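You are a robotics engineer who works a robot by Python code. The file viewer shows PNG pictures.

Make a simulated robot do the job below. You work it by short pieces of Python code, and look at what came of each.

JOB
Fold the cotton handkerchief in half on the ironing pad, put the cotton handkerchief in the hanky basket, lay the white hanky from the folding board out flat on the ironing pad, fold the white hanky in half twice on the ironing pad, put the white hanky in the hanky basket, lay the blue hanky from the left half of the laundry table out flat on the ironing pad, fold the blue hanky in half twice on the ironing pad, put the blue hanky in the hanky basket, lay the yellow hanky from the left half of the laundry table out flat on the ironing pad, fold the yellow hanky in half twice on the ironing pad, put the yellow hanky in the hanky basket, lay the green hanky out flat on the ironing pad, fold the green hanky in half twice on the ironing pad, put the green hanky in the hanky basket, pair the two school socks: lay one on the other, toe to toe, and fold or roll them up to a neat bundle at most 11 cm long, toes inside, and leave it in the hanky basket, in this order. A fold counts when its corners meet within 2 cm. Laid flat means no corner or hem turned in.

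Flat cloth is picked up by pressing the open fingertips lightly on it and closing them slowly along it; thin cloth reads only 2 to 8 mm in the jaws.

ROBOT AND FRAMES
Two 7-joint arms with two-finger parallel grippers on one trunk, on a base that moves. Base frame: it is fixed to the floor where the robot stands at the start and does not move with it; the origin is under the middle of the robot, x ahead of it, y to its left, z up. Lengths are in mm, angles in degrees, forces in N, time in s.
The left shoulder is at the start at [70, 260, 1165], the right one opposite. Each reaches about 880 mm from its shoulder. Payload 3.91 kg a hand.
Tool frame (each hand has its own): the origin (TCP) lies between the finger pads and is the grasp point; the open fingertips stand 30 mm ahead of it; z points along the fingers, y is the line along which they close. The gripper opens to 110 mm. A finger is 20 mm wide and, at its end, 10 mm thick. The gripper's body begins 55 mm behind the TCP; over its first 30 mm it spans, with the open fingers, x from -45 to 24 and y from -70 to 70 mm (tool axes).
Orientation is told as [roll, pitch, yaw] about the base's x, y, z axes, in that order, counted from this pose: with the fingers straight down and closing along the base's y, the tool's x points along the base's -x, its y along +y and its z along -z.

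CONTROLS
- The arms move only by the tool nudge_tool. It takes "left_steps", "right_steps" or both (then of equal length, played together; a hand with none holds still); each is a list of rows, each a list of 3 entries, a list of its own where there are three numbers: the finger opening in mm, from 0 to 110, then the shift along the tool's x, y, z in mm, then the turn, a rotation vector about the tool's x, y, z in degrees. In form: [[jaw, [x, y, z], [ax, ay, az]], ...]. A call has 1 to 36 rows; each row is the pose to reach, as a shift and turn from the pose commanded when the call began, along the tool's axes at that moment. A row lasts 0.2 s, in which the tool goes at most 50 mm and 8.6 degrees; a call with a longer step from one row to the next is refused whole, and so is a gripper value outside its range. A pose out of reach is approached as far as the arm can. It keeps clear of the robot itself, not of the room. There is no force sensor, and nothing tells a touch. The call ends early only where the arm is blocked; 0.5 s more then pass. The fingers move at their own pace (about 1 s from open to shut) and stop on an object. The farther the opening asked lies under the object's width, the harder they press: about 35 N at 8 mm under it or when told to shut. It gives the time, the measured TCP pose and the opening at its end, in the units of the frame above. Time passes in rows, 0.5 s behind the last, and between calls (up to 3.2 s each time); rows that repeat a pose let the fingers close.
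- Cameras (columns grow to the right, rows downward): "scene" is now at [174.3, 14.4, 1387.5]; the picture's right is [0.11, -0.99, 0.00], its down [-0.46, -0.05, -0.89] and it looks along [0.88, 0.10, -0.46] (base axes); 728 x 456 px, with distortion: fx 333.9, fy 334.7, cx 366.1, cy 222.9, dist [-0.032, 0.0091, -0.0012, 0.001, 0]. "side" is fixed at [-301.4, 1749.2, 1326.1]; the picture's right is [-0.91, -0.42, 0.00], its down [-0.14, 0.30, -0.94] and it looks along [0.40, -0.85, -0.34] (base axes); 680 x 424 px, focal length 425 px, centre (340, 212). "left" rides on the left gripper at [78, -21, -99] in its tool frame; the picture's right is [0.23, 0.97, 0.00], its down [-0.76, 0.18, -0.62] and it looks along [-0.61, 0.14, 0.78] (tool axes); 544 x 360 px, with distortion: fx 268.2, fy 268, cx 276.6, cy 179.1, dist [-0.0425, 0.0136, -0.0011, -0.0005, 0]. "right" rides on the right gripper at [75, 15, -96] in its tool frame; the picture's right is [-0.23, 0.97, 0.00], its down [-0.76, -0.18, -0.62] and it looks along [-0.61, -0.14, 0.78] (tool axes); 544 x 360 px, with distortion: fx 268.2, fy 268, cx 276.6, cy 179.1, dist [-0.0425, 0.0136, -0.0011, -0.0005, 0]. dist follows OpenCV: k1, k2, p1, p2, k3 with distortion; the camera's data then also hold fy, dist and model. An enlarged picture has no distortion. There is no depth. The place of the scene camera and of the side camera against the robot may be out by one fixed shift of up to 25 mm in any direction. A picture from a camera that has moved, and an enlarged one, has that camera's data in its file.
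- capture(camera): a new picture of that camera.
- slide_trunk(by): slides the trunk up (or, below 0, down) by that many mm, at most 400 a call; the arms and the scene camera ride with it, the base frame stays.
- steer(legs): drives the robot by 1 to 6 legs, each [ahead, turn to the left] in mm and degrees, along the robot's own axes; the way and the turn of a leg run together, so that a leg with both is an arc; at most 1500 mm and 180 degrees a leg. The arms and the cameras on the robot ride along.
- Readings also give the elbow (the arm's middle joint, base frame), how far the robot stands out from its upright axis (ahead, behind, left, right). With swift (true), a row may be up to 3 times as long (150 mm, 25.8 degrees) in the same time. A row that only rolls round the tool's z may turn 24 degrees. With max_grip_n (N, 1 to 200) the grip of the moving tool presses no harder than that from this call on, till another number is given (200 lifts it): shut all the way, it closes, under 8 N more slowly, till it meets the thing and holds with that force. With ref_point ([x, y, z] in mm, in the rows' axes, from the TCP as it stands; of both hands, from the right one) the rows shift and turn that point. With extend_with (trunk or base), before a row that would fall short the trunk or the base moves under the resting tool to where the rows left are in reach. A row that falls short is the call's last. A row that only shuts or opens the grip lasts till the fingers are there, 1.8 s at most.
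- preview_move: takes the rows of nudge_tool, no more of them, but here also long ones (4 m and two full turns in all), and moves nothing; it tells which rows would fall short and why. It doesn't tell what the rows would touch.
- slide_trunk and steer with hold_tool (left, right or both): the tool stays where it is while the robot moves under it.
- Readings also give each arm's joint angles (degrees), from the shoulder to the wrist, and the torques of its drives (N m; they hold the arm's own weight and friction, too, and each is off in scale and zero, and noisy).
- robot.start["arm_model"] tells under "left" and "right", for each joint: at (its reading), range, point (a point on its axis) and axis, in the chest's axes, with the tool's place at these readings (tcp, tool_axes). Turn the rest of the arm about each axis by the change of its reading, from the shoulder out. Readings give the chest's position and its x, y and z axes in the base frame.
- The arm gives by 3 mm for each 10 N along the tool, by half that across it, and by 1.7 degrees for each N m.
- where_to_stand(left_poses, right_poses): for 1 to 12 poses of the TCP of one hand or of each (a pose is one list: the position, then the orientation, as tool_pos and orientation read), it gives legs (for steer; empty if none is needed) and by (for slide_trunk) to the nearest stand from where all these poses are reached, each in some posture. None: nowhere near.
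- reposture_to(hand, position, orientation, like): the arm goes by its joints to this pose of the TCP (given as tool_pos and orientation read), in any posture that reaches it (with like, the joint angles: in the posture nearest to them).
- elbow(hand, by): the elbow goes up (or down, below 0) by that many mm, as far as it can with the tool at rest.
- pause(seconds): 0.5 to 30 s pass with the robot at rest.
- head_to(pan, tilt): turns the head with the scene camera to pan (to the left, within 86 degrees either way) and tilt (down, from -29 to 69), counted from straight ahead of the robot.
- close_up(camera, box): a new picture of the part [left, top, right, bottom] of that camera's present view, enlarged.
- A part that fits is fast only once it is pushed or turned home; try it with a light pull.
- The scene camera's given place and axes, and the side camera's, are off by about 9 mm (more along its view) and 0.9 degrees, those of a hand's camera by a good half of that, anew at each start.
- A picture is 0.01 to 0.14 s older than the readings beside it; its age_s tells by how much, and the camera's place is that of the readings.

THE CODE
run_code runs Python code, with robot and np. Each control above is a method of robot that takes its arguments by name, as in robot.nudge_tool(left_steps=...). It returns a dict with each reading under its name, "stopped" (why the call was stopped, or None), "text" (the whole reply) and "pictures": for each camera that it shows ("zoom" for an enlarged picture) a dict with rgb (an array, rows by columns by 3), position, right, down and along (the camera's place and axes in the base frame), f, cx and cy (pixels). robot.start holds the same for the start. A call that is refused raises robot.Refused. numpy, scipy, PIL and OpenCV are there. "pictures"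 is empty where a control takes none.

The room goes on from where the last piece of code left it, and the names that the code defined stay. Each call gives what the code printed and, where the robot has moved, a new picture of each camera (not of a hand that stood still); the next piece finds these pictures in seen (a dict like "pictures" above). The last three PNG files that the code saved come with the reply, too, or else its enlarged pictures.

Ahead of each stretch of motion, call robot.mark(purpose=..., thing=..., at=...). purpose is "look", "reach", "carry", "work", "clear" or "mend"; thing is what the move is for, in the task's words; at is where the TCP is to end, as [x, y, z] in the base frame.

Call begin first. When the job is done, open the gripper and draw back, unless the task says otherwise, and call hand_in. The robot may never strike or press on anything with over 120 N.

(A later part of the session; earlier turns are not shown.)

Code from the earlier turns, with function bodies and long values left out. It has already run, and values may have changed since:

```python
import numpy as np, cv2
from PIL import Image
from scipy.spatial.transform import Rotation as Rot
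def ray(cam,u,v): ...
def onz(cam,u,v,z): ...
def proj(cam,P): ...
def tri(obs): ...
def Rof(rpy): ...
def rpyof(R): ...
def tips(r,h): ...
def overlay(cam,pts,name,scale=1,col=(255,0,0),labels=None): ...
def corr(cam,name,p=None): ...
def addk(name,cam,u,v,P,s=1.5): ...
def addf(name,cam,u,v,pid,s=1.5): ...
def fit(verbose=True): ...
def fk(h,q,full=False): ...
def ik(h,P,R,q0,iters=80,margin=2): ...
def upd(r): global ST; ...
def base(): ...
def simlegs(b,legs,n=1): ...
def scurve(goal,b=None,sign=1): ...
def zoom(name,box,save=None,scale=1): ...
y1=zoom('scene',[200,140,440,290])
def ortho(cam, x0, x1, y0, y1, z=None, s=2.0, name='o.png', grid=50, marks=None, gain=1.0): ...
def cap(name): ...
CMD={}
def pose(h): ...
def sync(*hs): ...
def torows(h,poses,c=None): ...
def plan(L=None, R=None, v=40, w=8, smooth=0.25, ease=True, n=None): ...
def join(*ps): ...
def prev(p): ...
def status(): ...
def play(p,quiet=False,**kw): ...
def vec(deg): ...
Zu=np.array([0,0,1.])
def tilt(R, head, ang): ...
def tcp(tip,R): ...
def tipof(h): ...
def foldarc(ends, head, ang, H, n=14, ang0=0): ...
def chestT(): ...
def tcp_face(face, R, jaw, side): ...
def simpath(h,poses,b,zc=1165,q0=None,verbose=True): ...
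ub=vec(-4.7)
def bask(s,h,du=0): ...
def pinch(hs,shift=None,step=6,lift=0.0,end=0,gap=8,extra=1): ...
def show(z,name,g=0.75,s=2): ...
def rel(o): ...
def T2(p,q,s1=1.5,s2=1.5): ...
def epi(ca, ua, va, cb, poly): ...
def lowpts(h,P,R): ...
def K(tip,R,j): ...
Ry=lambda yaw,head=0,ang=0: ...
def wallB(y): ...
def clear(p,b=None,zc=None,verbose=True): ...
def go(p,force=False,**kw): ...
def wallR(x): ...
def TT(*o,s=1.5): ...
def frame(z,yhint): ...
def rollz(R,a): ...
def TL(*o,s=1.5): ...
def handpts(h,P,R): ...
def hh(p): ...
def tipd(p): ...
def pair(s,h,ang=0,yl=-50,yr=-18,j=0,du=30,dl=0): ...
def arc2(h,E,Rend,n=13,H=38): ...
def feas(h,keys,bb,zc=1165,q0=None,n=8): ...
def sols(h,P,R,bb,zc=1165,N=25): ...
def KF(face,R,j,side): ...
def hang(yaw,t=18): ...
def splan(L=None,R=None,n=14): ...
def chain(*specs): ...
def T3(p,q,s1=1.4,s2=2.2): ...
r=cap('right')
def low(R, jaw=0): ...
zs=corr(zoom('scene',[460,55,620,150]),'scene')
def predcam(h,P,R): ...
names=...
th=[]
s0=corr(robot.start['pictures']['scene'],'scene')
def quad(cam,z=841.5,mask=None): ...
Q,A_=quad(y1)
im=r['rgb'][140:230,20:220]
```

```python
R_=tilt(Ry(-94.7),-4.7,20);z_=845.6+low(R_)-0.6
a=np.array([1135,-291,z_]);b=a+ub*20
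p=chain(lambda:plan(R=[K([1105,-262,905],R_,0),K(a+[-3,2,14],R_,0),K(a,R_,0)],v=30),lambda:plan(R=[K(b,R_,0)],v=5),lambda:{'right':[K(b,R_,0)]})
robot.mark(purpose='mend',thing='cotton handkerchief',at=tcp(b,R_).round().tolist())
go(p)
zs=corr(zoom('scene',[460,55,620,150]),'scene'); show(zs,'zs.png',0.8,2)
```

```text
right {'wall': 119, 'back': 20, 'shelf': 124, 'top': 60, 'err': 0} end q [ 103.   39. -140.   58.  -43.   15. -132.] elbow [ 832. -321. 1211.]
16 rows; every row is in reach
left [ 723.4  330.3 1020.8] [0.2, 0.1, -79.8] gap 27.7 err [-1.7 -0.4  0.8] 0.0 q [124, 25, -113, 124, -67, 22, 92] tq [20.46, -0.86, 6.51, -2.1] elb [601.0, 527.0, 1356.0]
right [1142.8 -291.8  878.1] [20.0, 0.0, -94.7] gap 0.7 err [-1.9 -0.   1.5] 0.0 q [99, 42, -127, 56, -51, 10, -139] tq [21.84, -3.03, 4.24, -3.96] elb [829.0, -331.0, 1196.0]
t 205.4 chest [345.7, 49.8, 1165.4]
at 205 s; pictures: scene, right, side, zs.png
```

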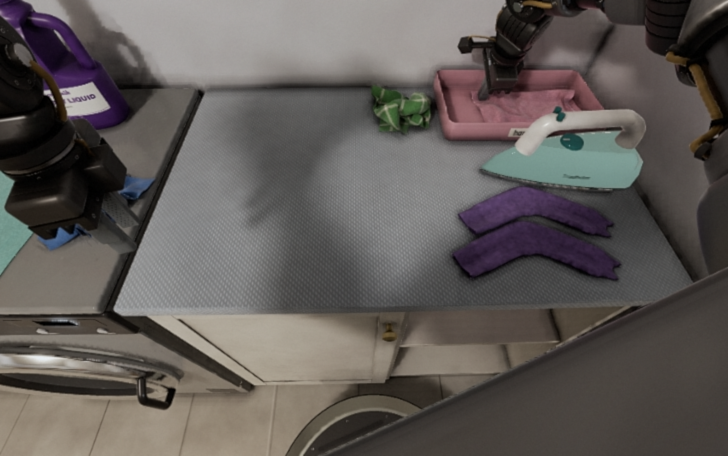

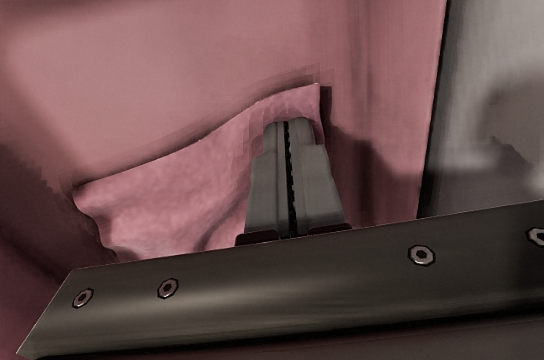

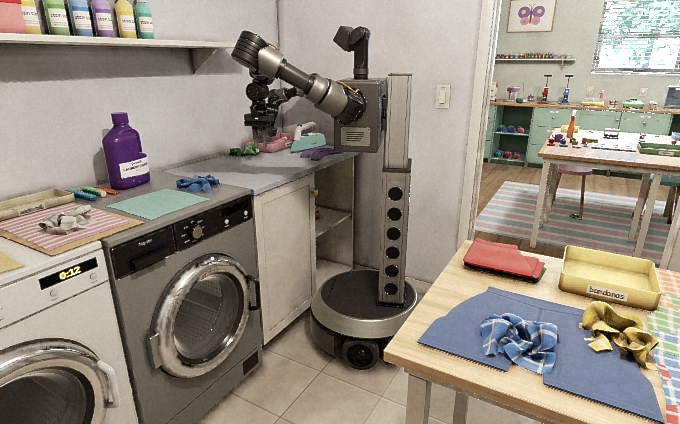

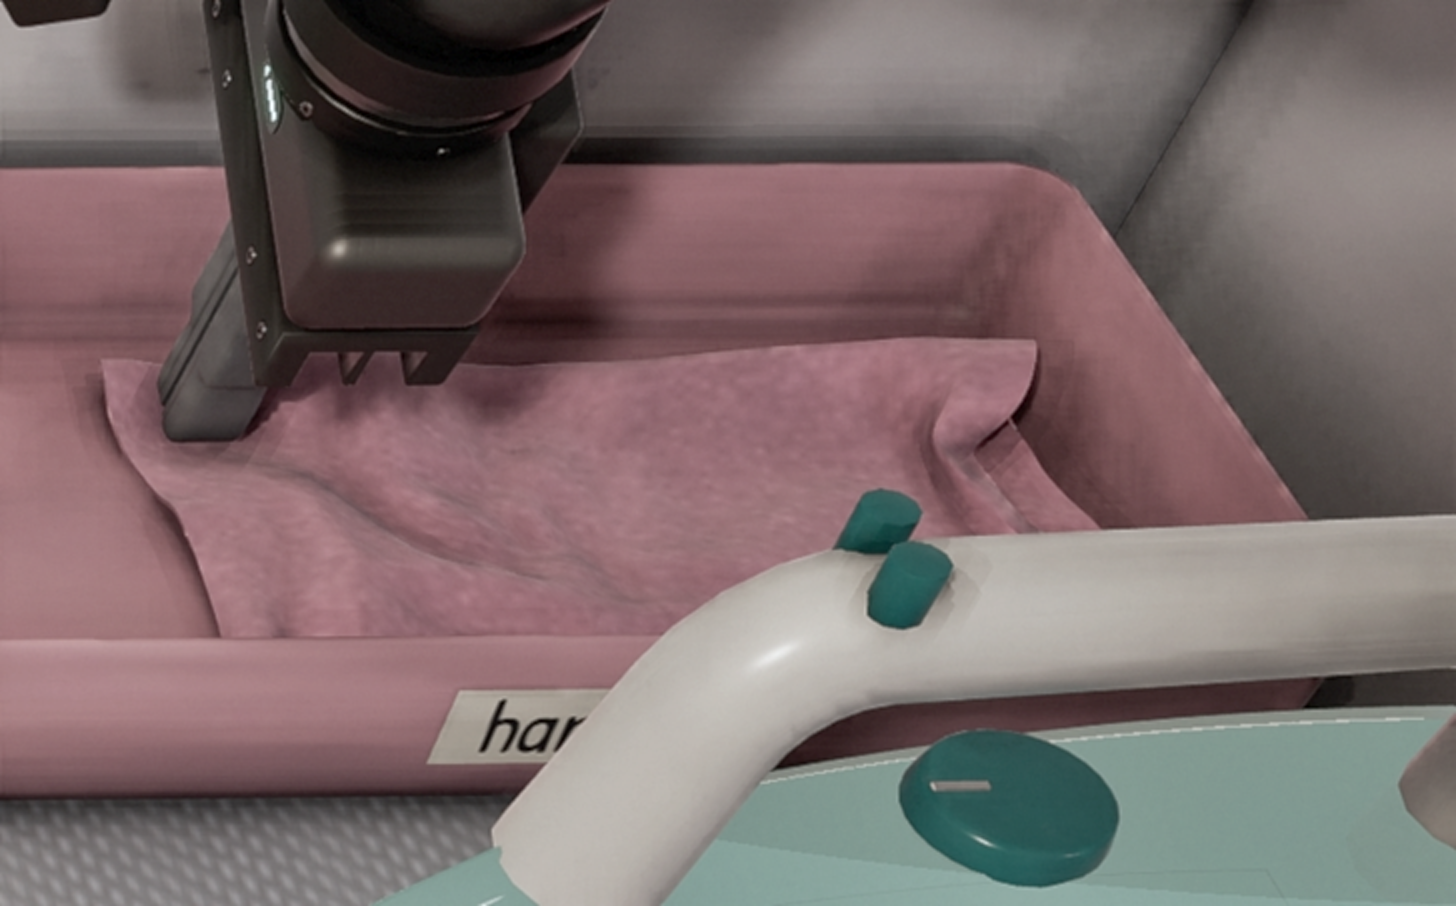

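```python
rc=cap('right')
ortho(rc,1000,1200,-340,-240,z=846,s=5,name='o.png',gain=1.3)
z2=corr(zoom('right',[50,150,170,230]),'right'); show(z2,'z2.png',0.5,2)
print(onz(rc,320,83,848),onz(rc,320,83,853))
```

```text
[1176.69232047 -273.68068603  848.        ] [1174.53659195 -271.45865676  853.        ]
at 205 s; pictures: o.png, z2.png
```

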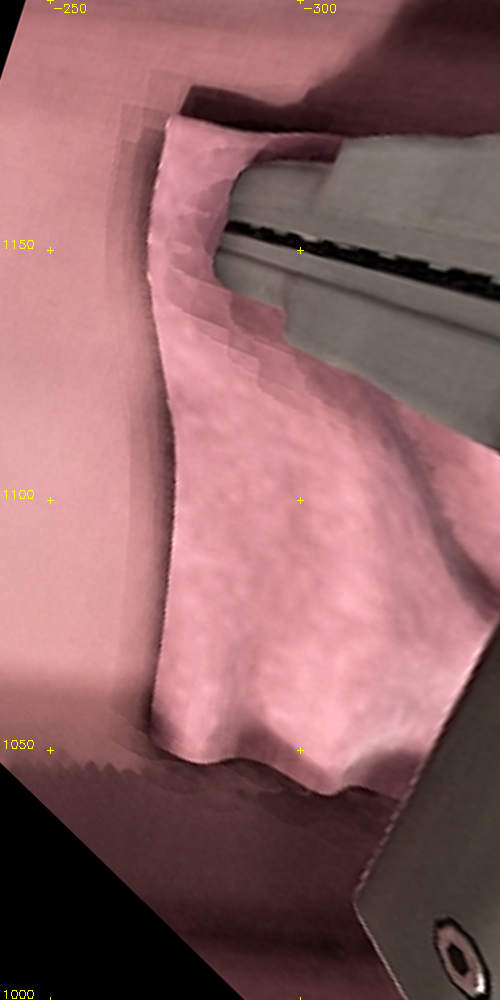

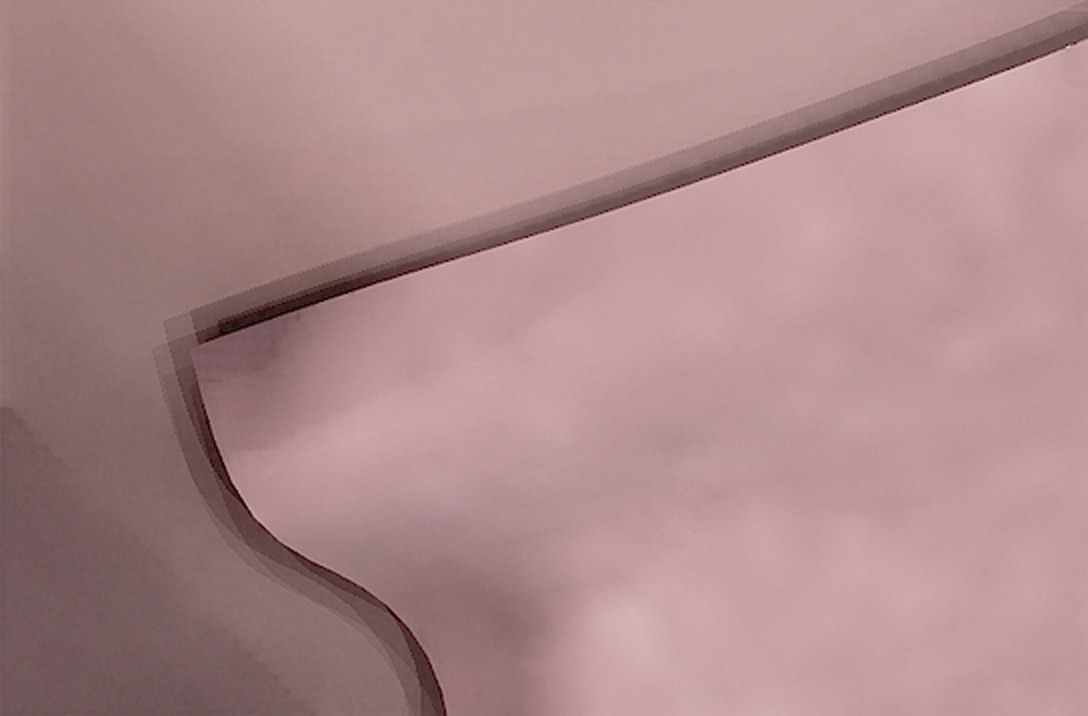

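```python
b0=base();A0=Rot.from_euler('z',b0[2],degrees=True).as_matrix()
T=np.array([1075,-235,960.]);Rt=tilt(Ry(-125),-4.7,10)
robot.mark(purpose='clear',thing='cotton handkerchief',at=tcp(T,Rt).round().tolist())
p=chain(lambda:plan(R=[K(b+Zu*14,R_,0)],v=10,ease=False),lambda:plan(R=[K([1135,-280,905],R_,0),K(T,Rt,30)],v=35))
go(p)
rc=cap('right')
ortho(rc,1000,1200,-530,-240,z=846,s=3.5,name='o.png',gain=1.3)
zs=corr(zoom('scene',[460,55,620,150]),'scene'); show(zs,'zs.png',0.8,2)
```

```text
right {'wall': 124, 'back': 20, 'shelf': 129, 'top': 67, 'err': 0} end q [ 112.   42. -118.   71.  -76.   12. -103.] elbow [ 812. -338. 1264.]
9 rows; every row is in reach
left [ 723.7  330.3 1020.7] [0.2, 0.1, -79.8] gap 27.7 err [-1.4 -0.4  0.7] 0.0 q [124, 25, -113, 124, -67, 22, 92] tq [19.56, -0.91, 6.49, -1.65] elb [601.0, 527.0, 1356.0]
right [1068.6 -234.6  990. ] [8.6, 5.2, -124.5] gap 29.8 err [-1.2 -0.   0.5] 0.2 q [113, 42, -120, 72, -75, 13, -102] tq [21.65, -6.1, 5.69, -3.32] elb [811.0, -340.0, 1269.0]
t 207.6 chest [346.0, 49.7, 1166.2]
at 208 s; pictures: scene, right, side, o.png, zs.png
```

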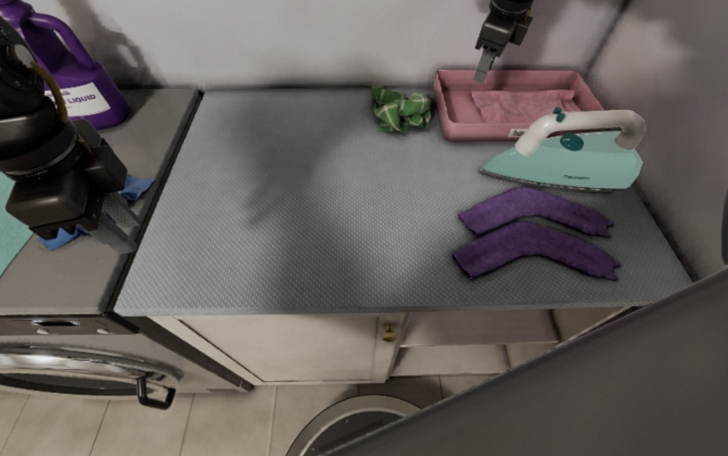

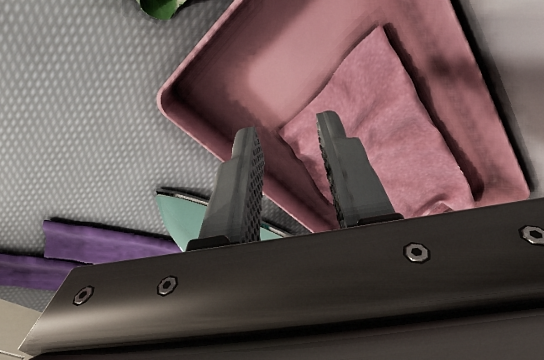

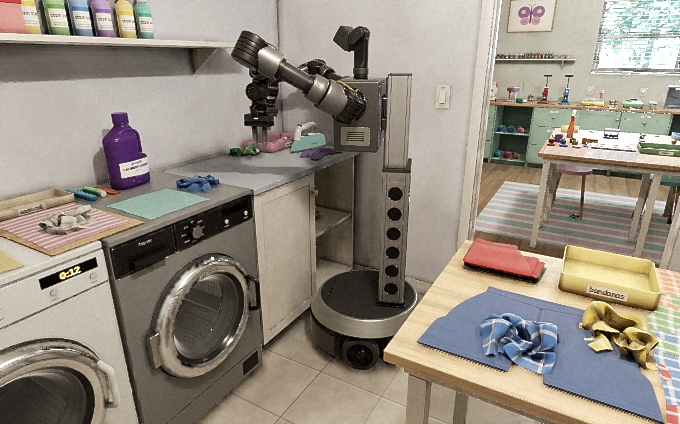

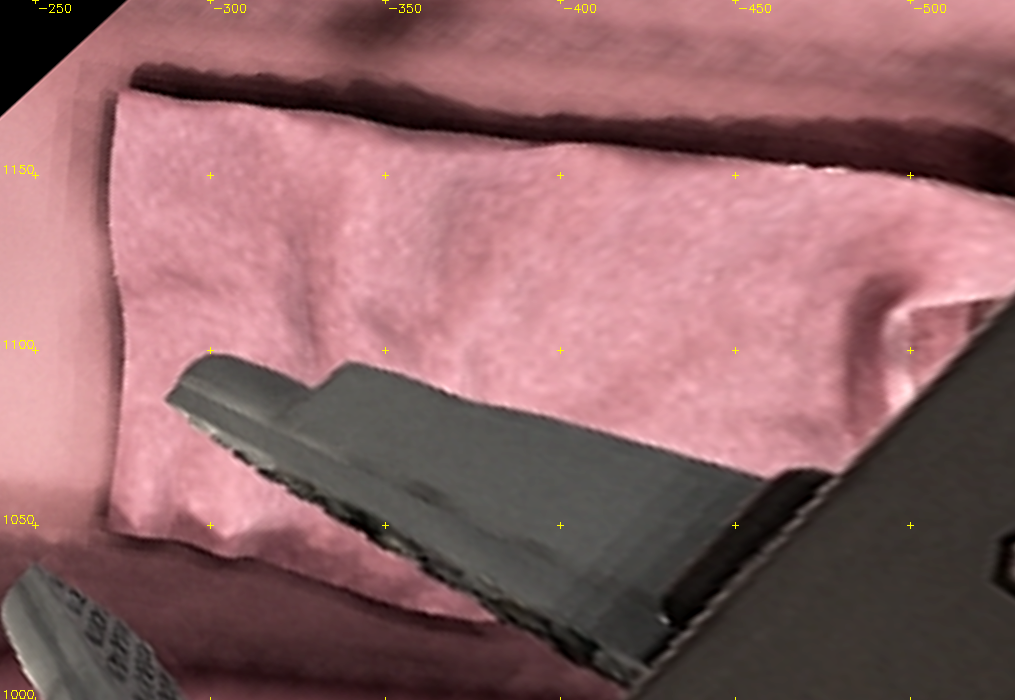

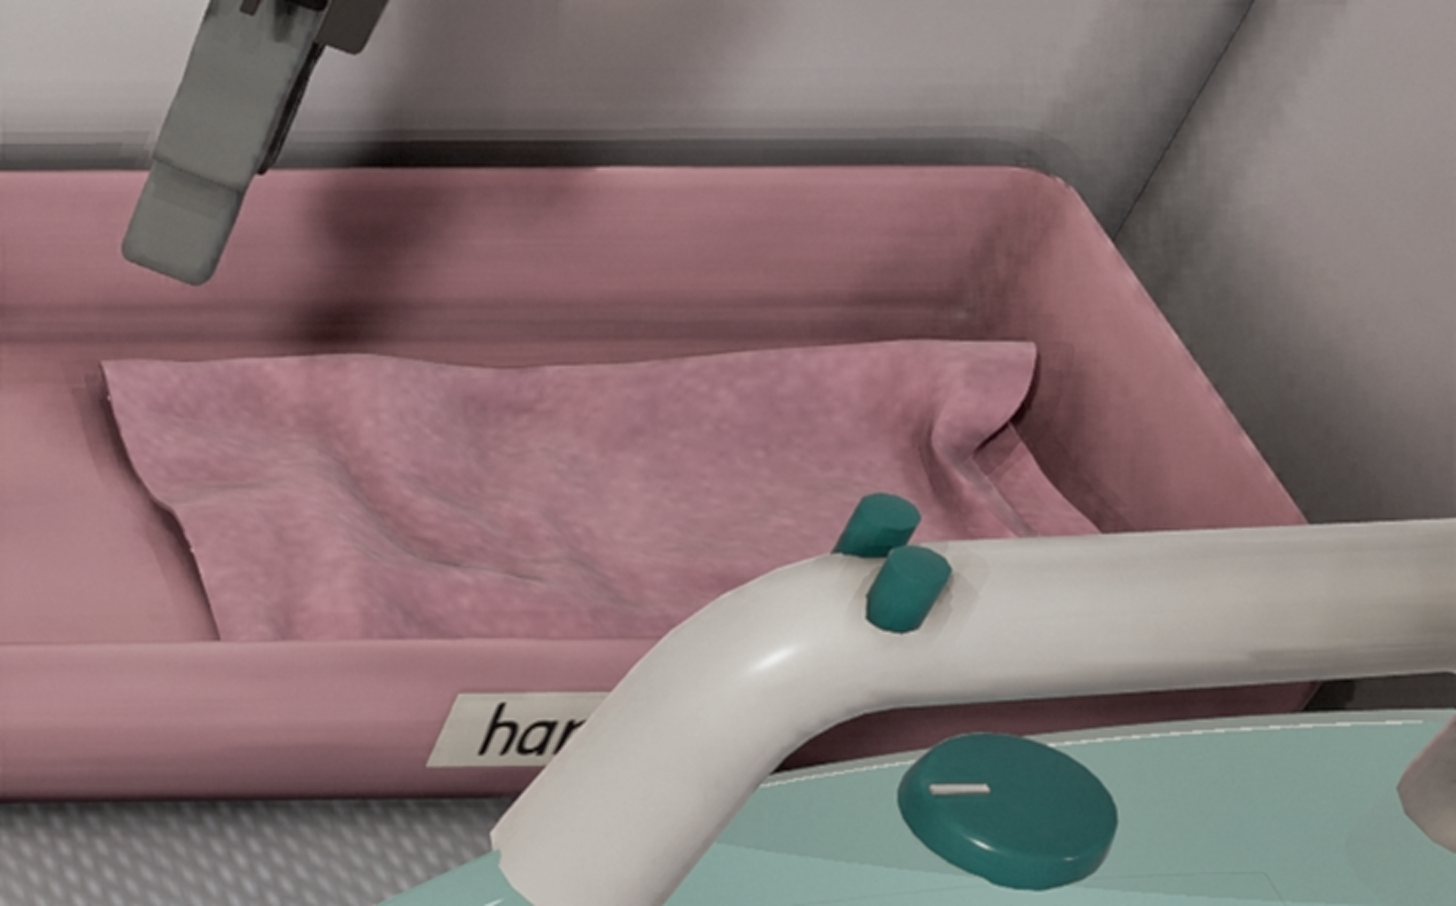

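```python
def ch(x,y,z,b=None):
    b=base() if b is None else b
    return np.array([b[0],b[1],0])+vec(b[2])*x+vec(b[2]+90)*y+Zu*z
T=ch(470,-270,1000);Rt=Ry(180+base()[2]-10)
p=plan(R=[K(T,Rt,40)],v=45)
print(T);clear(p);prev(p)
print(simlegs(base(),[[0,79],[570,0]]))
```

```text
[ 869.60377015  -90.43954435 1000.        ]
right {'wall': 123, 'back': 97, 'shelf': 88, 'top': 190, 'err': 0} end q [ 118.   39. -105.  116.  -83.   21.   -5.] elbow [ 805. -321. 1307.]
8 rows; every row is in reach
[[346.          49.7         93.89229484]
 [307.30776099 618.38524743  93.89229484]]
at 208 s; pictures: scene, side
```

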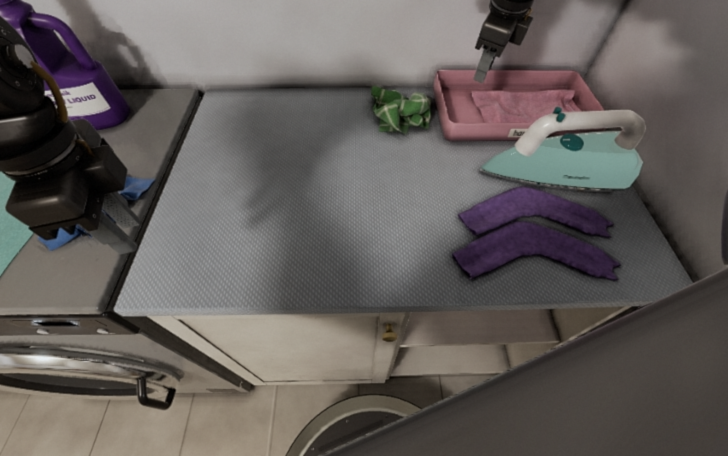

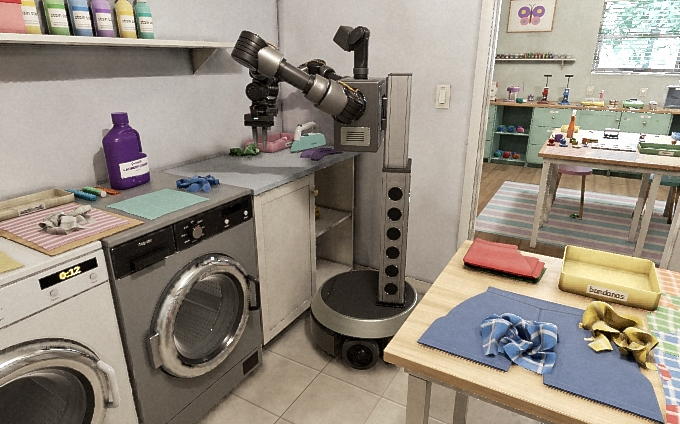

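```python
robot.mark(purpose='reach',thing='white hanky',at=[900,1020,900])
play(p,quiet=True)
upd(robot.steer(legs=[[0,80],[570,0]]));sync();status();print(base())
upd(robot.head_to(pan=-58,tilt=36))
```

```text
left [ 104.  1027.  1020.1] [0.2, 0.1, -0.6] gap 27.7 err [0. 0. 0.] 0.0 q [124, 25, -113, 123, -67, 22, 92] tq [20.17, -1.07, 7.19, -2.47] elb [-112.0, 942.0, 1355.0]
right [ 545.  1089.6 1029.9] [0.1, 0.0, -95.9] gap 39.7 err [0. 0. 0.] 0.0 q [128, 37, -120, 118, -72, 23, -3] tq [18.06, -4.57, 5.91, -3.68] elb [748.0, 967.0, 1347.0]
t 216.9 chest [308.7, 603.3, 1164.2]
[308.7        603.3         94.07704452]
at 218 s; pictures: scene, right, left, side
```

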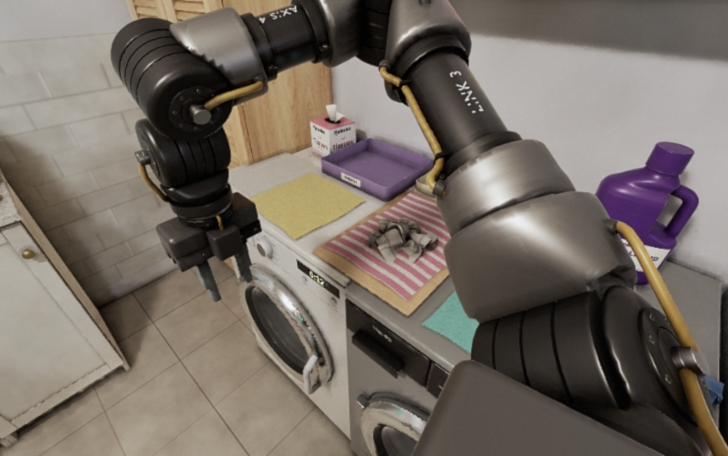

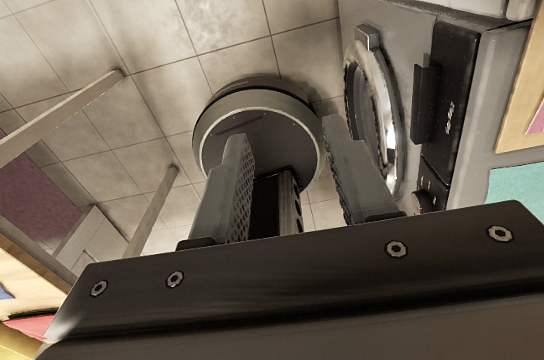

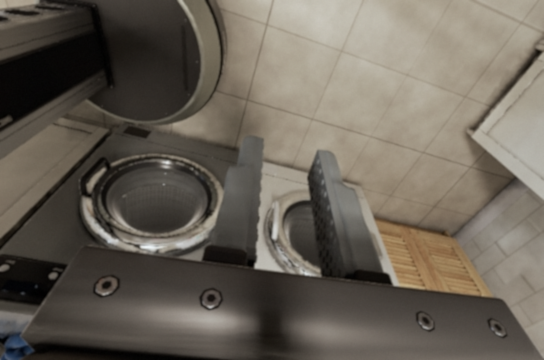

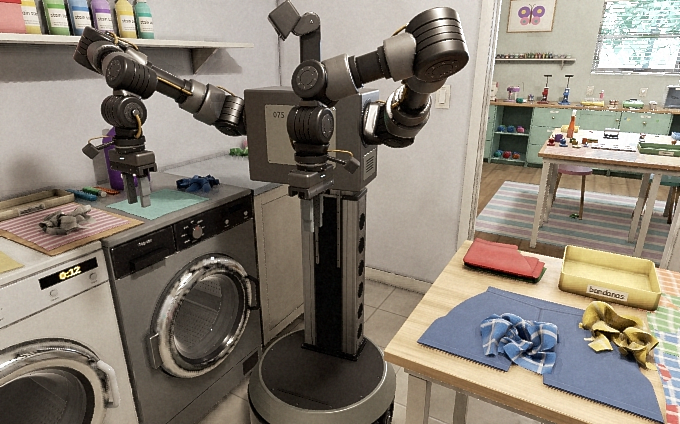

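```python
zs=corr(zoom('scene',[352,205,452,275]),'scene'); show(zs,'zs.png',0.8,2)
zw=corr(zoom('side',[25,198,110,242]),'side'); show(zw,'zw.png',1.0,2)
print(zs['position'],zs['rgb'].shape,zw['rgb'].shape)
```

```text
[ 384.35346807  728.55430003 1361.54373959] (453, 728, 3) (424, 680, 3)
at 218 s; pictures: zs.png, zw.png
```

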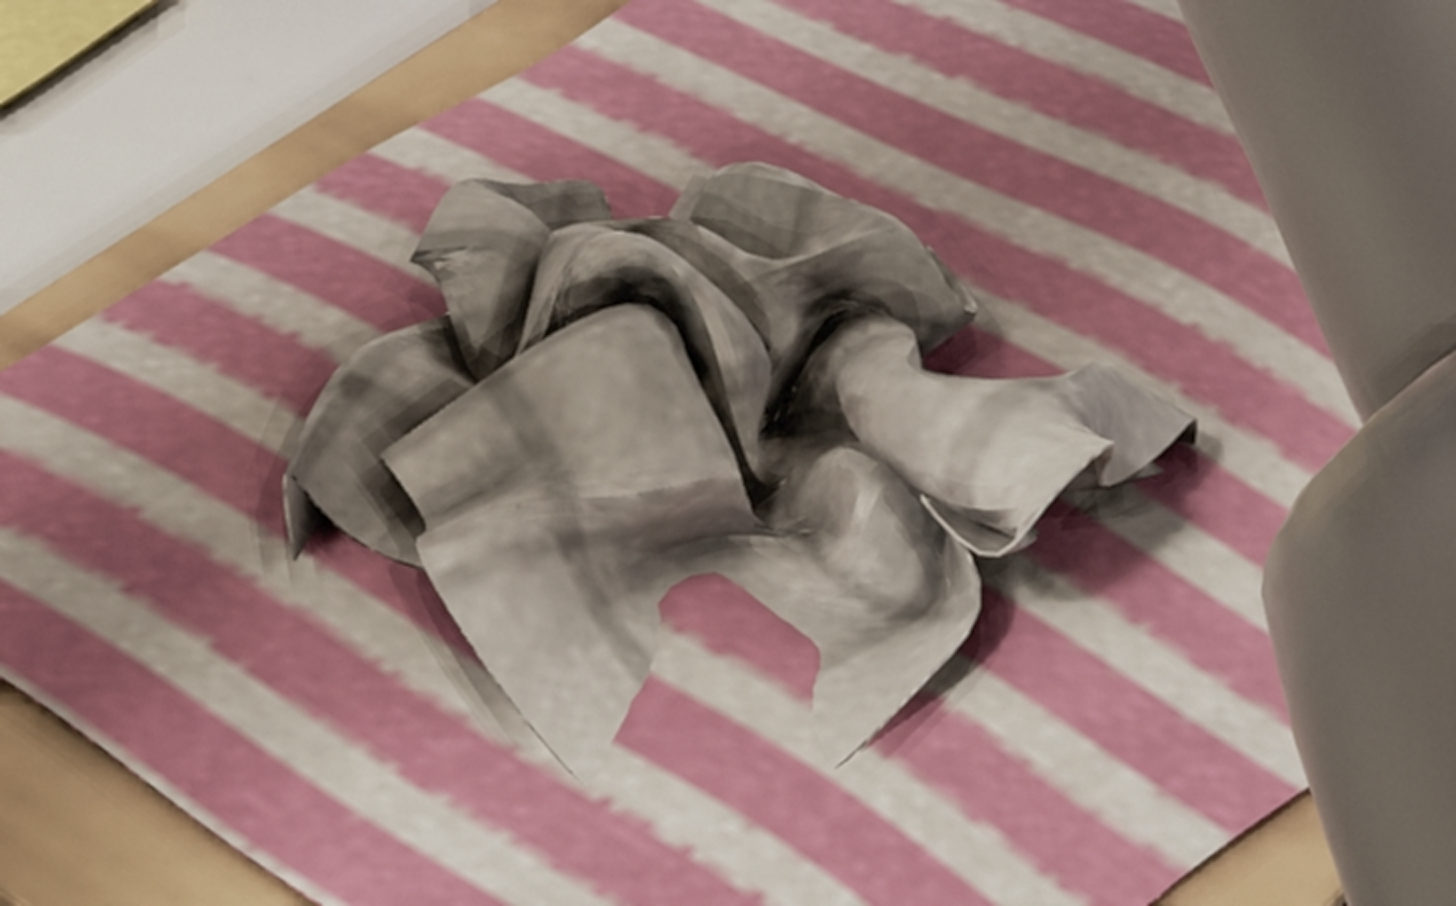

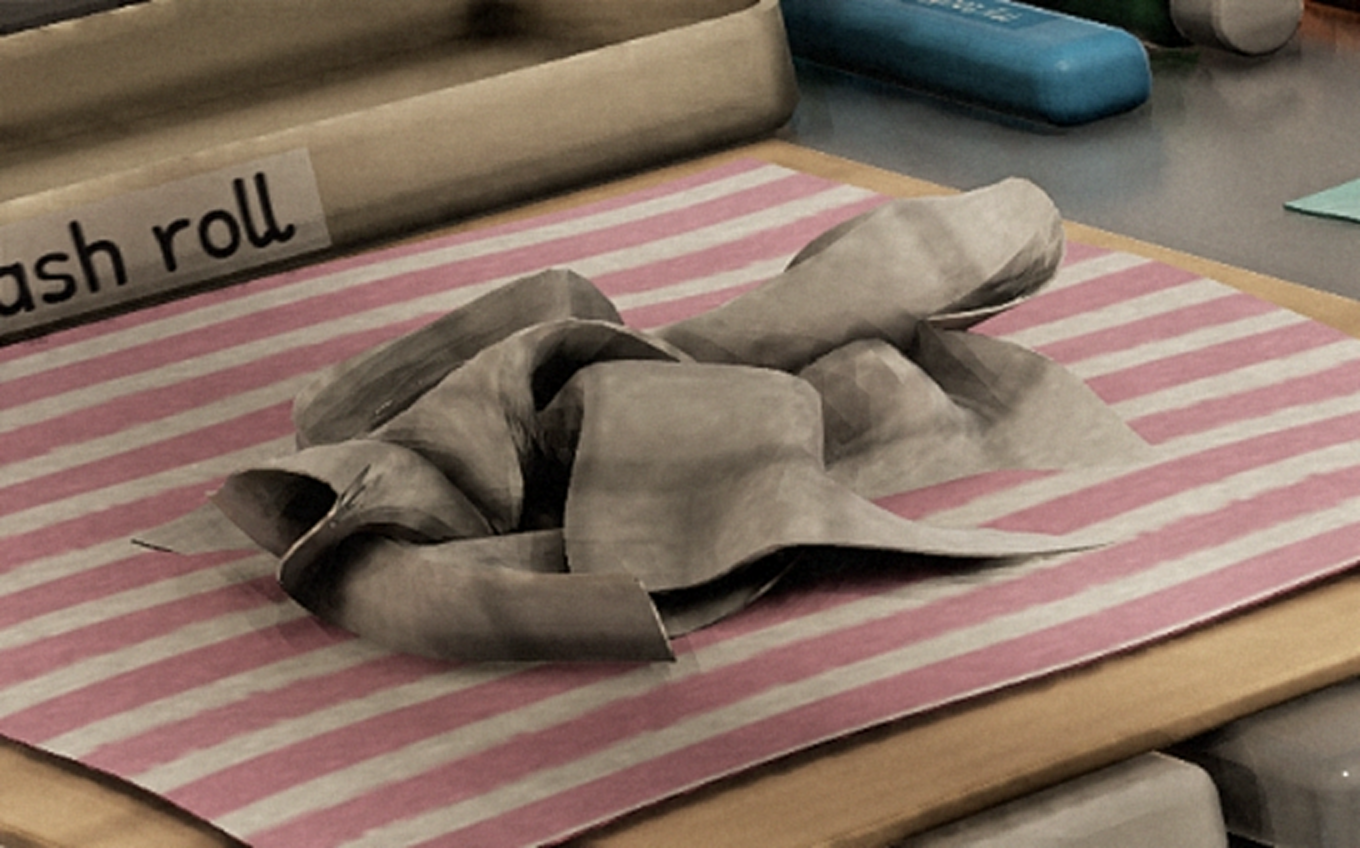

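```python
def T2(a,ua,b,ub_,s=2): return tri([(a,ua[0]/s,ua[1]/s),(b,ub_[0]/s,ub_[1]/s)])
print('c1',T2(zs,(294,559),zw,(675,660)))
print('c1 ridge',T2(zs,(288,478),zw,(640,578)))
print('hemL',T2(zs,(577,777),zw,(1115,543)))
print('hemR',T2(zs,(836,768),zw,(1155,448)))
print('c3',T2(zs,(1108,443),zw,(1030,182)), T2(zs,(920,495),zw,(920,321)))
print('kink',T2(zs,(383,456),zw,(583,370)),T2(zs,(420,540),zw,(780,545)))
print(onz(zw,132/2,541/2,866),onz(zw,132/2,541/2,875))
ortho(zs,820,1060,940,1180,z=872,s=4,name='o.png',gain=1.2);
```

```text
c1 (array([ 873.6, 1079.3,  856.5]), [2.1, 2.1])
c1 ridge (array([ 874.5, 1081.6,  873.2]), [1.8, 1.8])
hemL (array([ 856.6, 1006.7,  856. ]), [1.5, 1.5])
hemR (array([886.9, 973.7, 857.2]), [3.5, 3.5])
c3 (array([939.3, 955.3, 900.2]), [0.4, 0.4]) (array([932. , 985.8, 880.8]), [2.4, 2.4])
kink (array([ 883.8, 1068.3,  896.6]), [15.5, 15.5]) (array([ 877.7, 1054.8,  869.6]), [1.2, 1.2])
[ 999.80012    1096.88184376  866.        ] [ 974.38883172 1109.91037614  875.        ]
at 218 s; pictures: o.png
```

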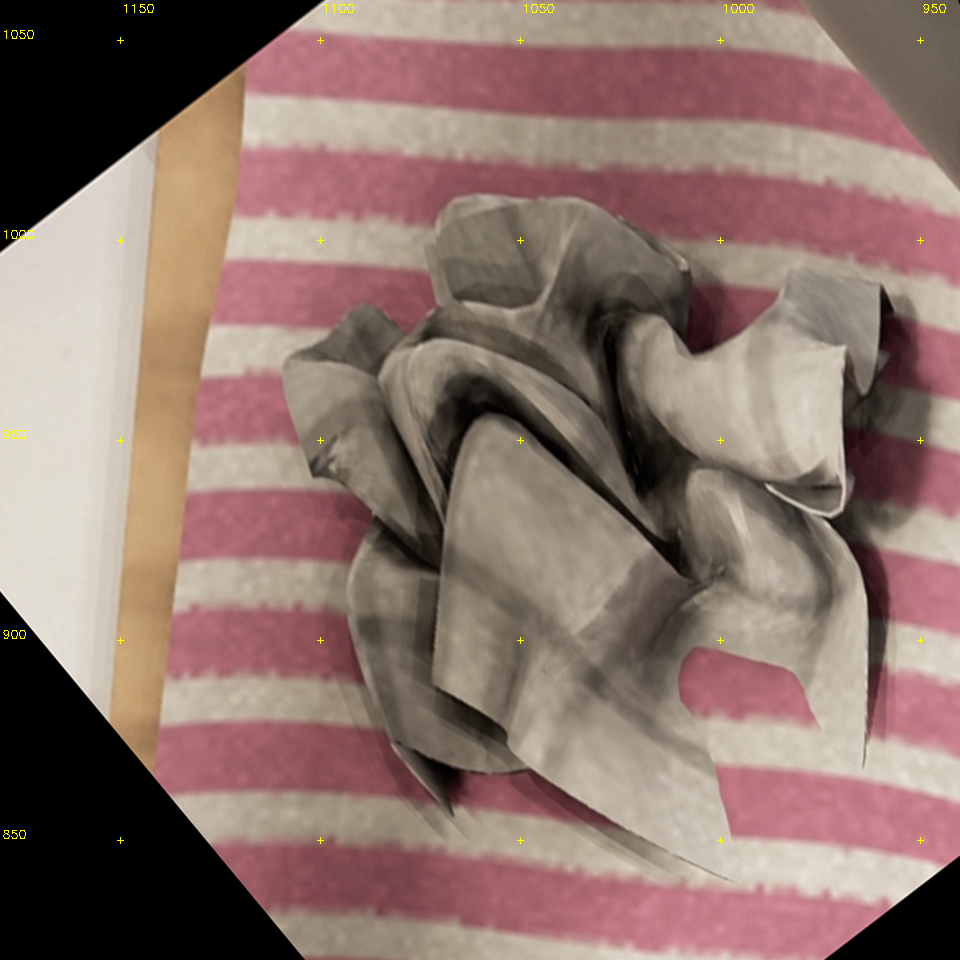

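```python
r1=T2(zs,(640,305),zw,(605,362));r2=T2(zs,(735,455),zw,(805,380));print(r1,r2)
print(epi(zs,690/2,360/2,zw,np.array([(605,362),(700,365),(805,380)])/2))
d=r2[0]-r1[0];print(np.degrees(np.arctan2(d[1],d[0])))
Rg=Ry(195)
T=np.array([915,1030,965.])
p=plan(R=[K(T,Rg,30)],v=45);clear(p);prev(p)
```

```text
(array([ 932.6, 1045.6,  893.3]), [1.2, 1.2]) (array([ 920.7, 1017. ,  881.3]), [2.1, 2.1])
(array([ 927.3, 1031.3,  889.2]), np.float64(0.4))
-112.59140913736142
right {'wall': 999, 'back': 296, 'shelf': 139, 'top': 196, 'err': 35} end q [ 143.   73. -147.   88.  -84.   14.   -2.] elbow [ 913.  811. 1249.]
10 rows; right hand would fall short: row 7, 8, 9, 10 (row 7: joint 3, 5 at its end (1 is at the shoulder); short by 5.0 mm and 1.0 degrees; another posture of the arm reaches the last pose; with extend_with the robot looks for a place from which the rows are in reach)
at 218 s; pictures: scene, side
```

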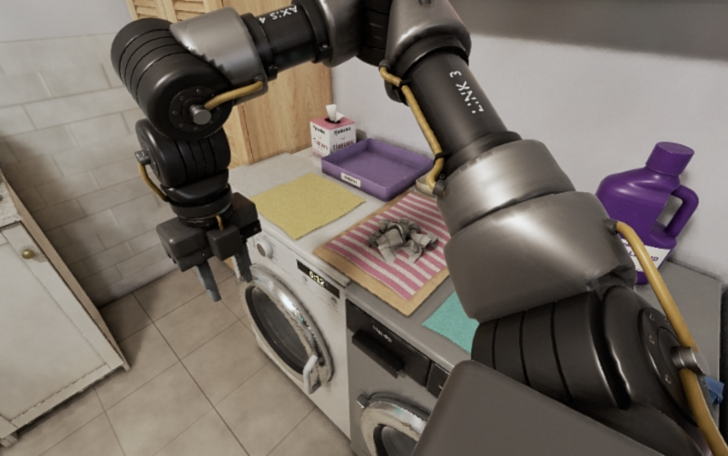

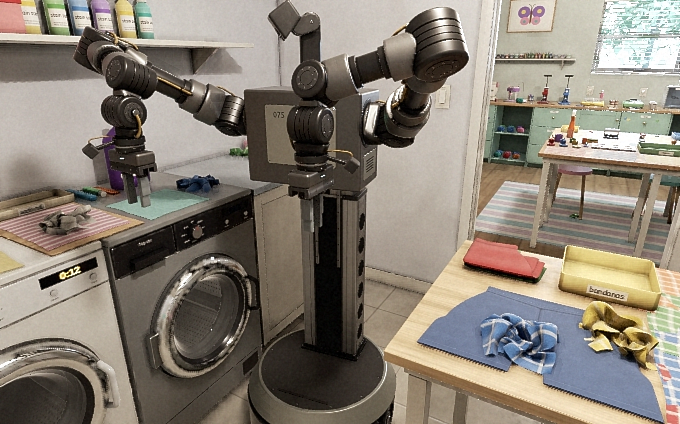

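```python
for hd,t in[(0,0),(30,10),(30,18),(0,18),(67,18),(30,25)]:
    Rg=Ry(247,hd,t)
    p=plan(R=[K([900,1035,950],Rg,34),K([927,1034,876],Rg,34),K([900,1035,1090],Rg,34)],v=45);print(hd,t,end=' ');clear(p)
```

```text
0 0 right {'wall': 999, 'back': 311, 'shelf': 125, 'top': 135, 'err': 96} end q [ 161.   71. -147.   98.  -84.   15.  -44.] elbow [ 910.  785. 1287.]
30 10 right {'wall': 999, 'back': 304, 'shelf': 124, 'top': 121, 'err': 94} end q [ 163.   72. -147.  105.  -84.    7.  -39.] elbow [ 913.  779. 1284.]
30 18 right {'wall': 999, 'back': 302, 'shelf': 131, 'top': 108, 'err': 86} end q [ 158.   67. -147.  101.  -84.    6.  -41.] elbow [ 897.  801. 1308.]
0 18 right {'wall': 999, 'back': 325, 'shelf': 129, 'top': 108, 'err': 104} end q [ 159.   68. -147.  108.  -84.    4.  -35.] elbow [ 900.  797. 1304.]
67 18 right {'wall': 999, 'back': 286, 'shelf': 109, 'top': 117, 'err': 23} end q [  9. 114.   6. 107. -84.  15. -44.] elbow [ 906.  721. 1325.]
30 25 right {'wall': 999, 'back': 302, 'shelf': 131, 'top': 96, 'err': 88} end q [ 158.   66. -147.  105.  -84.    1.  -37.] elbow [ 896.  802. 1311.]
at 218 s; pictures: none, as the robot has not moved
```

```python
def moved(h,b2,b=None):
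    # pose of a hand that rides along when the base goes from b to b2
    b=base() if b is None else b;M=Rot.from_euler('z',b2[2]-b[2],degrees=True).as_matrix()
    P,R=CMD[h];return np.array([b2[0],b2[1],0])+M@(P-np.array([b[0],b[1],0])),M@R
def trial(b2,fn,zc=None):
    sv=dict(CMD)
    try:
        for h in sv: CMD[h]=moved(h,b2)
        p=fn();return clear(p,b=b2,zc=zc)
    finally: CMD.update(sv)
for leg in ([100,-30],[110,-38],[90,-42]):
    b2=simlegs(base(),[leg])[-1]
    for hd,t in[(0,0),(45,10)]:
        Rg=Ry(247,hd,t);print(b2.round(),hd,t,moved('right',b2)[0].round(),end=' ')
        trial(b2,lambda:plan(R=[K([905,1035,950],Rg,34),K([927,1034,876],Rg,34),K([860,1035,1090],Rg,34)],v=45))
```

```text
[328. 699.  64.] 0 0 [ 776. 1003. 1030.] right {'wall': 999, 'back': 316, 'shelf': 118, 'top': 129, 'err': 0} end q [ 135.   33. -127.   92.  -80.   36.  -43.] elbow [ 867.  788. 1386.]
[328. 699.  64.] 45 10 [ 776. 1003. 1030.] right {'wall': 999, 'back': 303, 'shelf': 108, 'top': 114, 'err': 0} end q [ 137.   37. -123.  103.  -78.   25.  -34.] elbow [ 879.  763. 1385.]
[337. 707.  56.] 0 0 [ 823.  945. 1030.] right {'wall': 999, 'back': 321, 'shelf': 108, 'top': 123, 'err': 0} end q [ 132.   22. -125.   86.  -77.   39.  -45.] elbow [ 847.  785. 1391.]
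[337. 707.  56.] 45 10 [ 823.  945. 1030.] right {'wall': 999, 'back': 316, 'shelf': 107, 'top': 109, 'err': 0} end q [ 133.   27. -121.   97.  -74.   27.  -35.] elbow [ 861.  758. 1393.]
[334. 686.  52.] 0 0 [ 836.  891. 1030.] right {'wall': 999, 'back': 321, 'shelf': 108, 'top': 141, 'err': 0} end q [ 129.   12. -127.   74.  -75.   44.  -50.] elbow [ 813.  786. 1386.]
[334. 686.  52.] 45 10 [ 836.  891. 1030.] right {'wall': 999, 'back': 321, 'shelf': 107, 'top': 125, 'err': 0} end q [ 131.   18. -121.   87.  -72.   29.  -39.] elbow [ 834.  753. 1392.]
at 218 s; pictures: none, as the robot has not moved
```

```python
upd(robot.steer(legs=[[100,-30]]));sync();print(base())
Rg=Ry(247)
robot.mark(purpose='reach',thing='white hanky',at=[927,1034,906])
p=plan(R=[K([915,1032,935],Rg,34)],v=42);go(p)
rc=cap('right');uv=proj(rc,np.array([[930,1035,880.]]))[0];print(uv)
z1=corr(zoom('right',[120,0,470,230]),'right'); show(z1,'z1.png',0.8,2)
overlay(z1,np.array([r1[0],r2[0],[927.3,1031.3,889.2],[873.6,1079.3,856.5],[932,985.8,880.8]]),'ov.png',2)
```

```text
[326.3        700.8         64.25237943]
right {'wall': 999, 'back': 319, 'shelf': 116, 'top': 166, 'err': 0} end q [ 120.   40. -131.   92.  -68.   21.  -45.] elbow [ 914.  799. 1297.]
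5 rows; every row is in reach
left [ 360.7 1169.9 1020.3] [0.2, 0.1, -30.5] gap 27.7 err [ 1.1 -0.4  0. ] 0.0 q [124, 25, -113, 123, -67, 22, 92] tq [19.4, -1.14, 6.99, -2.12] elb [131.0, 1205.0, 1355.0]
right [ 916.4 1031.9  964.2] [-0.2, -0.2, -112.8] gap 33.7 err [ 1.4 -0.1 -0.8] 0.3 q [120, 40, -131, 92, -68, 22, -45] tq [20.75, -5.75, 6.17, -3.3] elb [915.0, 800.0, 1296.0]
t 222.0 chest [327.5, 700.5, 1164.4]
[297.27046543  84.58450199]
at 222 s; pictures: scene, right, left, side, z1.png, ov.png
```

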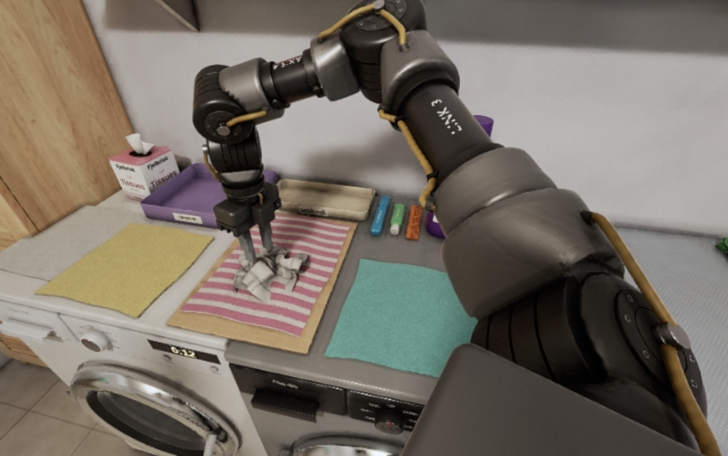

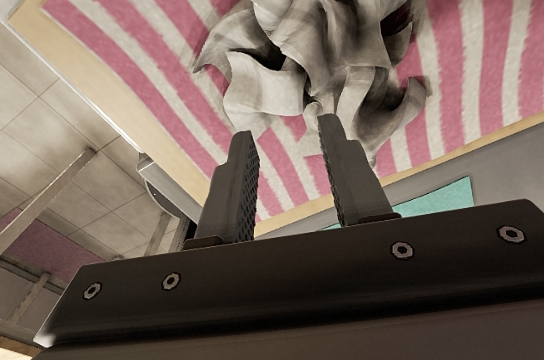

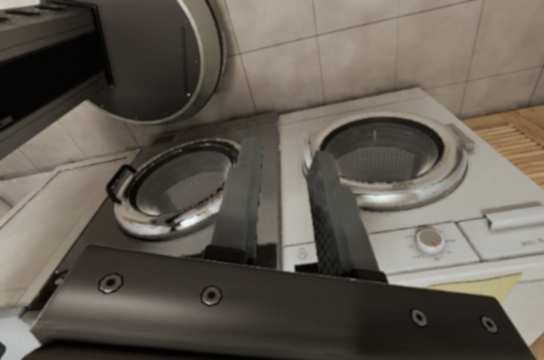

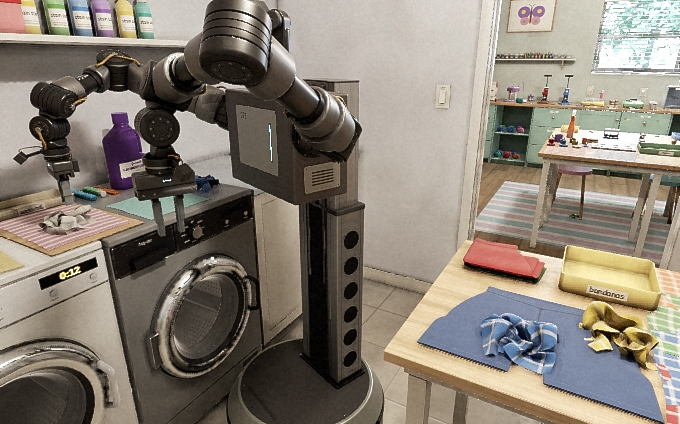

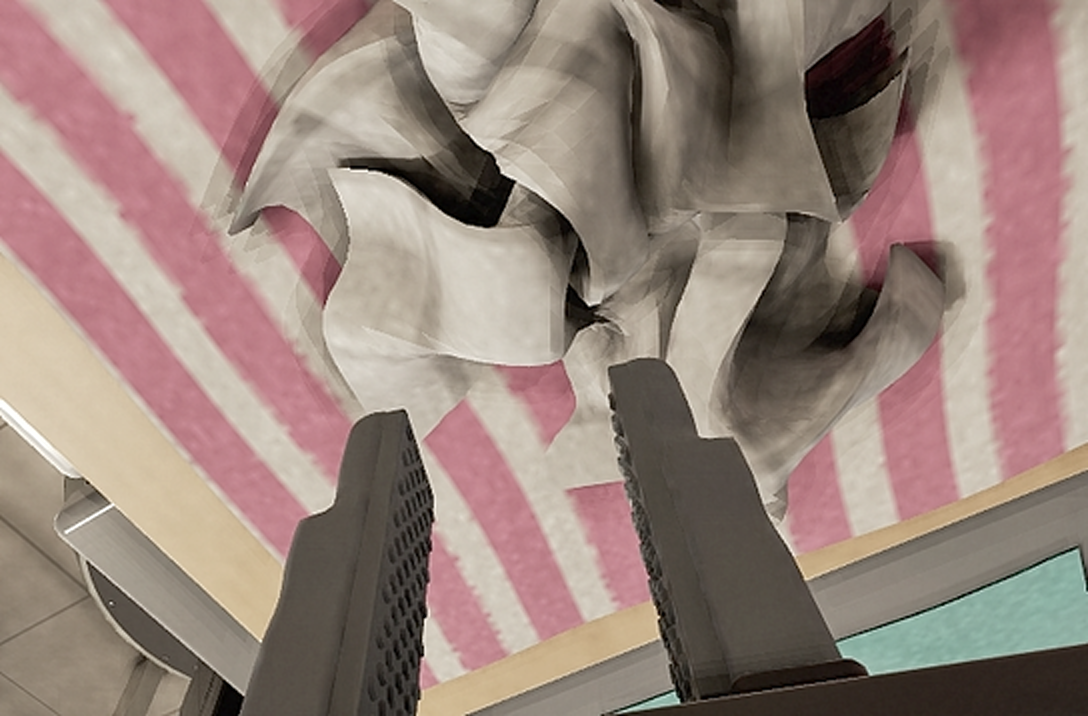

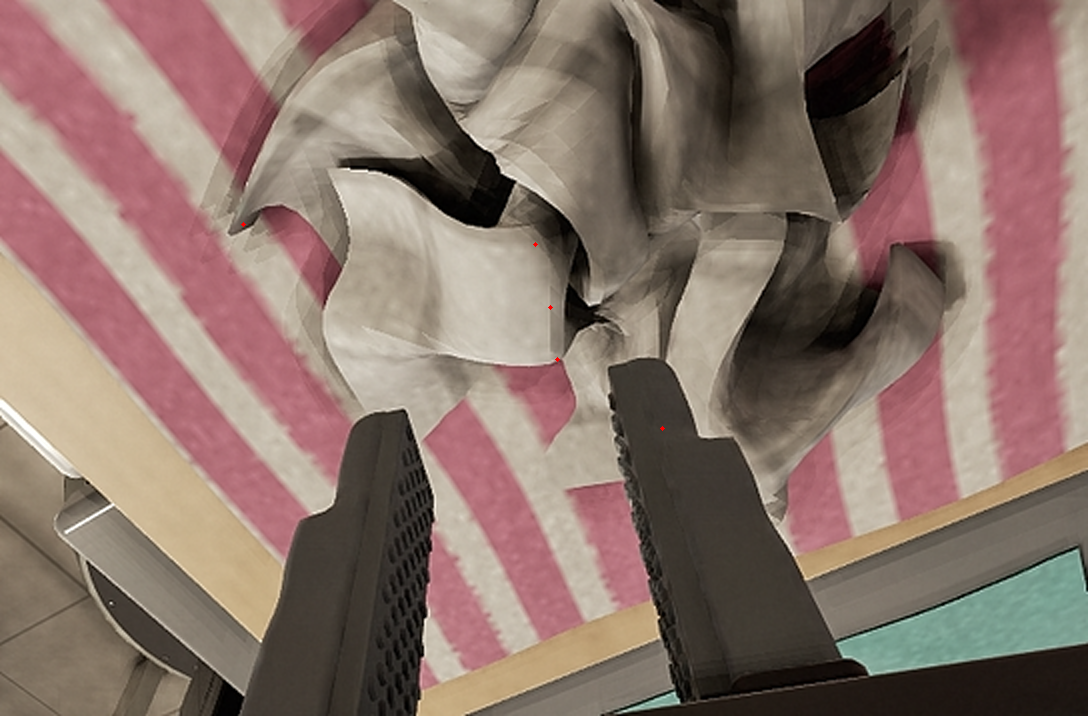

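```python
G=np.array([922.5,1033,873.])
robot.mark(purpose='reach',thing='white hanky',at=tcp(G,Rg).round().tolist())
p=chain(lambda:plan(R=[K(G+Zu*25,Rg,30),K(G,Rg,30)],v=22),lambda:pinch(['right'],step=10,extra=1))
go(p,max_grip_n=20)
T=np.array([850,985,1130.]);Rl_=Ry(247,45,12)
robot.mark(purpose='carry',thing='white hanky',at=tcp(T,Rl_).round().tolist())
p=splan(R=[K([915,1030,960],Rg,0),K(T,Rl_,0)],n=12);go(p)
```

```text
right {'wall': 999, 'back': 312, 'shelf': 118, 'top': 104, 'err': 0} end q [ 112.   40. -132.   90.  -63.   17.  -45.] elbow [ 923.  811. 1261.]
9 rows; every row is in reach
left [ 360.7 1170.  1020.3] [0.2, 0.1, -30.5] gap 27.7 err [ 1.1 -0.3  0. ] 0.0 q [124, 25, -113, 123, -67, 22, 92] tq [19.67, -0.62, 7.33, -1.62] elb [131.0, 1205.0, 1355.0]
right [ 923.8 1033.5  902.3] [-0.1, -0.3, -112.9] gap 1.9 err [ 1.3  0.5 -0.7] 0.3 q [109, 42, -125, 88, -68, 15, -48] tq [20.99, -4.31, 6.33, -2.44] elb [928.0, 808.0, 1244.0]
t 226.5 chest [327.5, 700.6, 1164.7]
right {'wall': 999, 'back': 305, 'shelf': 103, 'top': 106, 'err': 0} end q [ 145.   43. -120.  113.  -84.   27.  -31.] elbow [ 885.  713. 1398.]
12 rows; every row is in reach
left [ 361.  1170.  1020.4] [0.2, 0.1, -30.5] gap 27.7 err [ 1.4 -0.3  0.1] 0.0 q [124, 25, -113, 123, -67, 22, 92] tq [19.69, -1.11, 6.69, -1.95] elb [131.0, 1205.0, 1355.0]
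right [ 847.1  980.8 1158.7] [4.5, 10.7, -112.5] gap 1.9 err [ 1.5  0.2 -0.6] 0.4 q [150, 40, -130, 113, -76, 30, -30] tq [14.05, -8.88, 5.67, -4.9] elb [867.0, 705.0, 1421.0]
t 229.4 chest [327.8, 700.6, 1164.1]
at 230 s; pictures: scene, right, side
```

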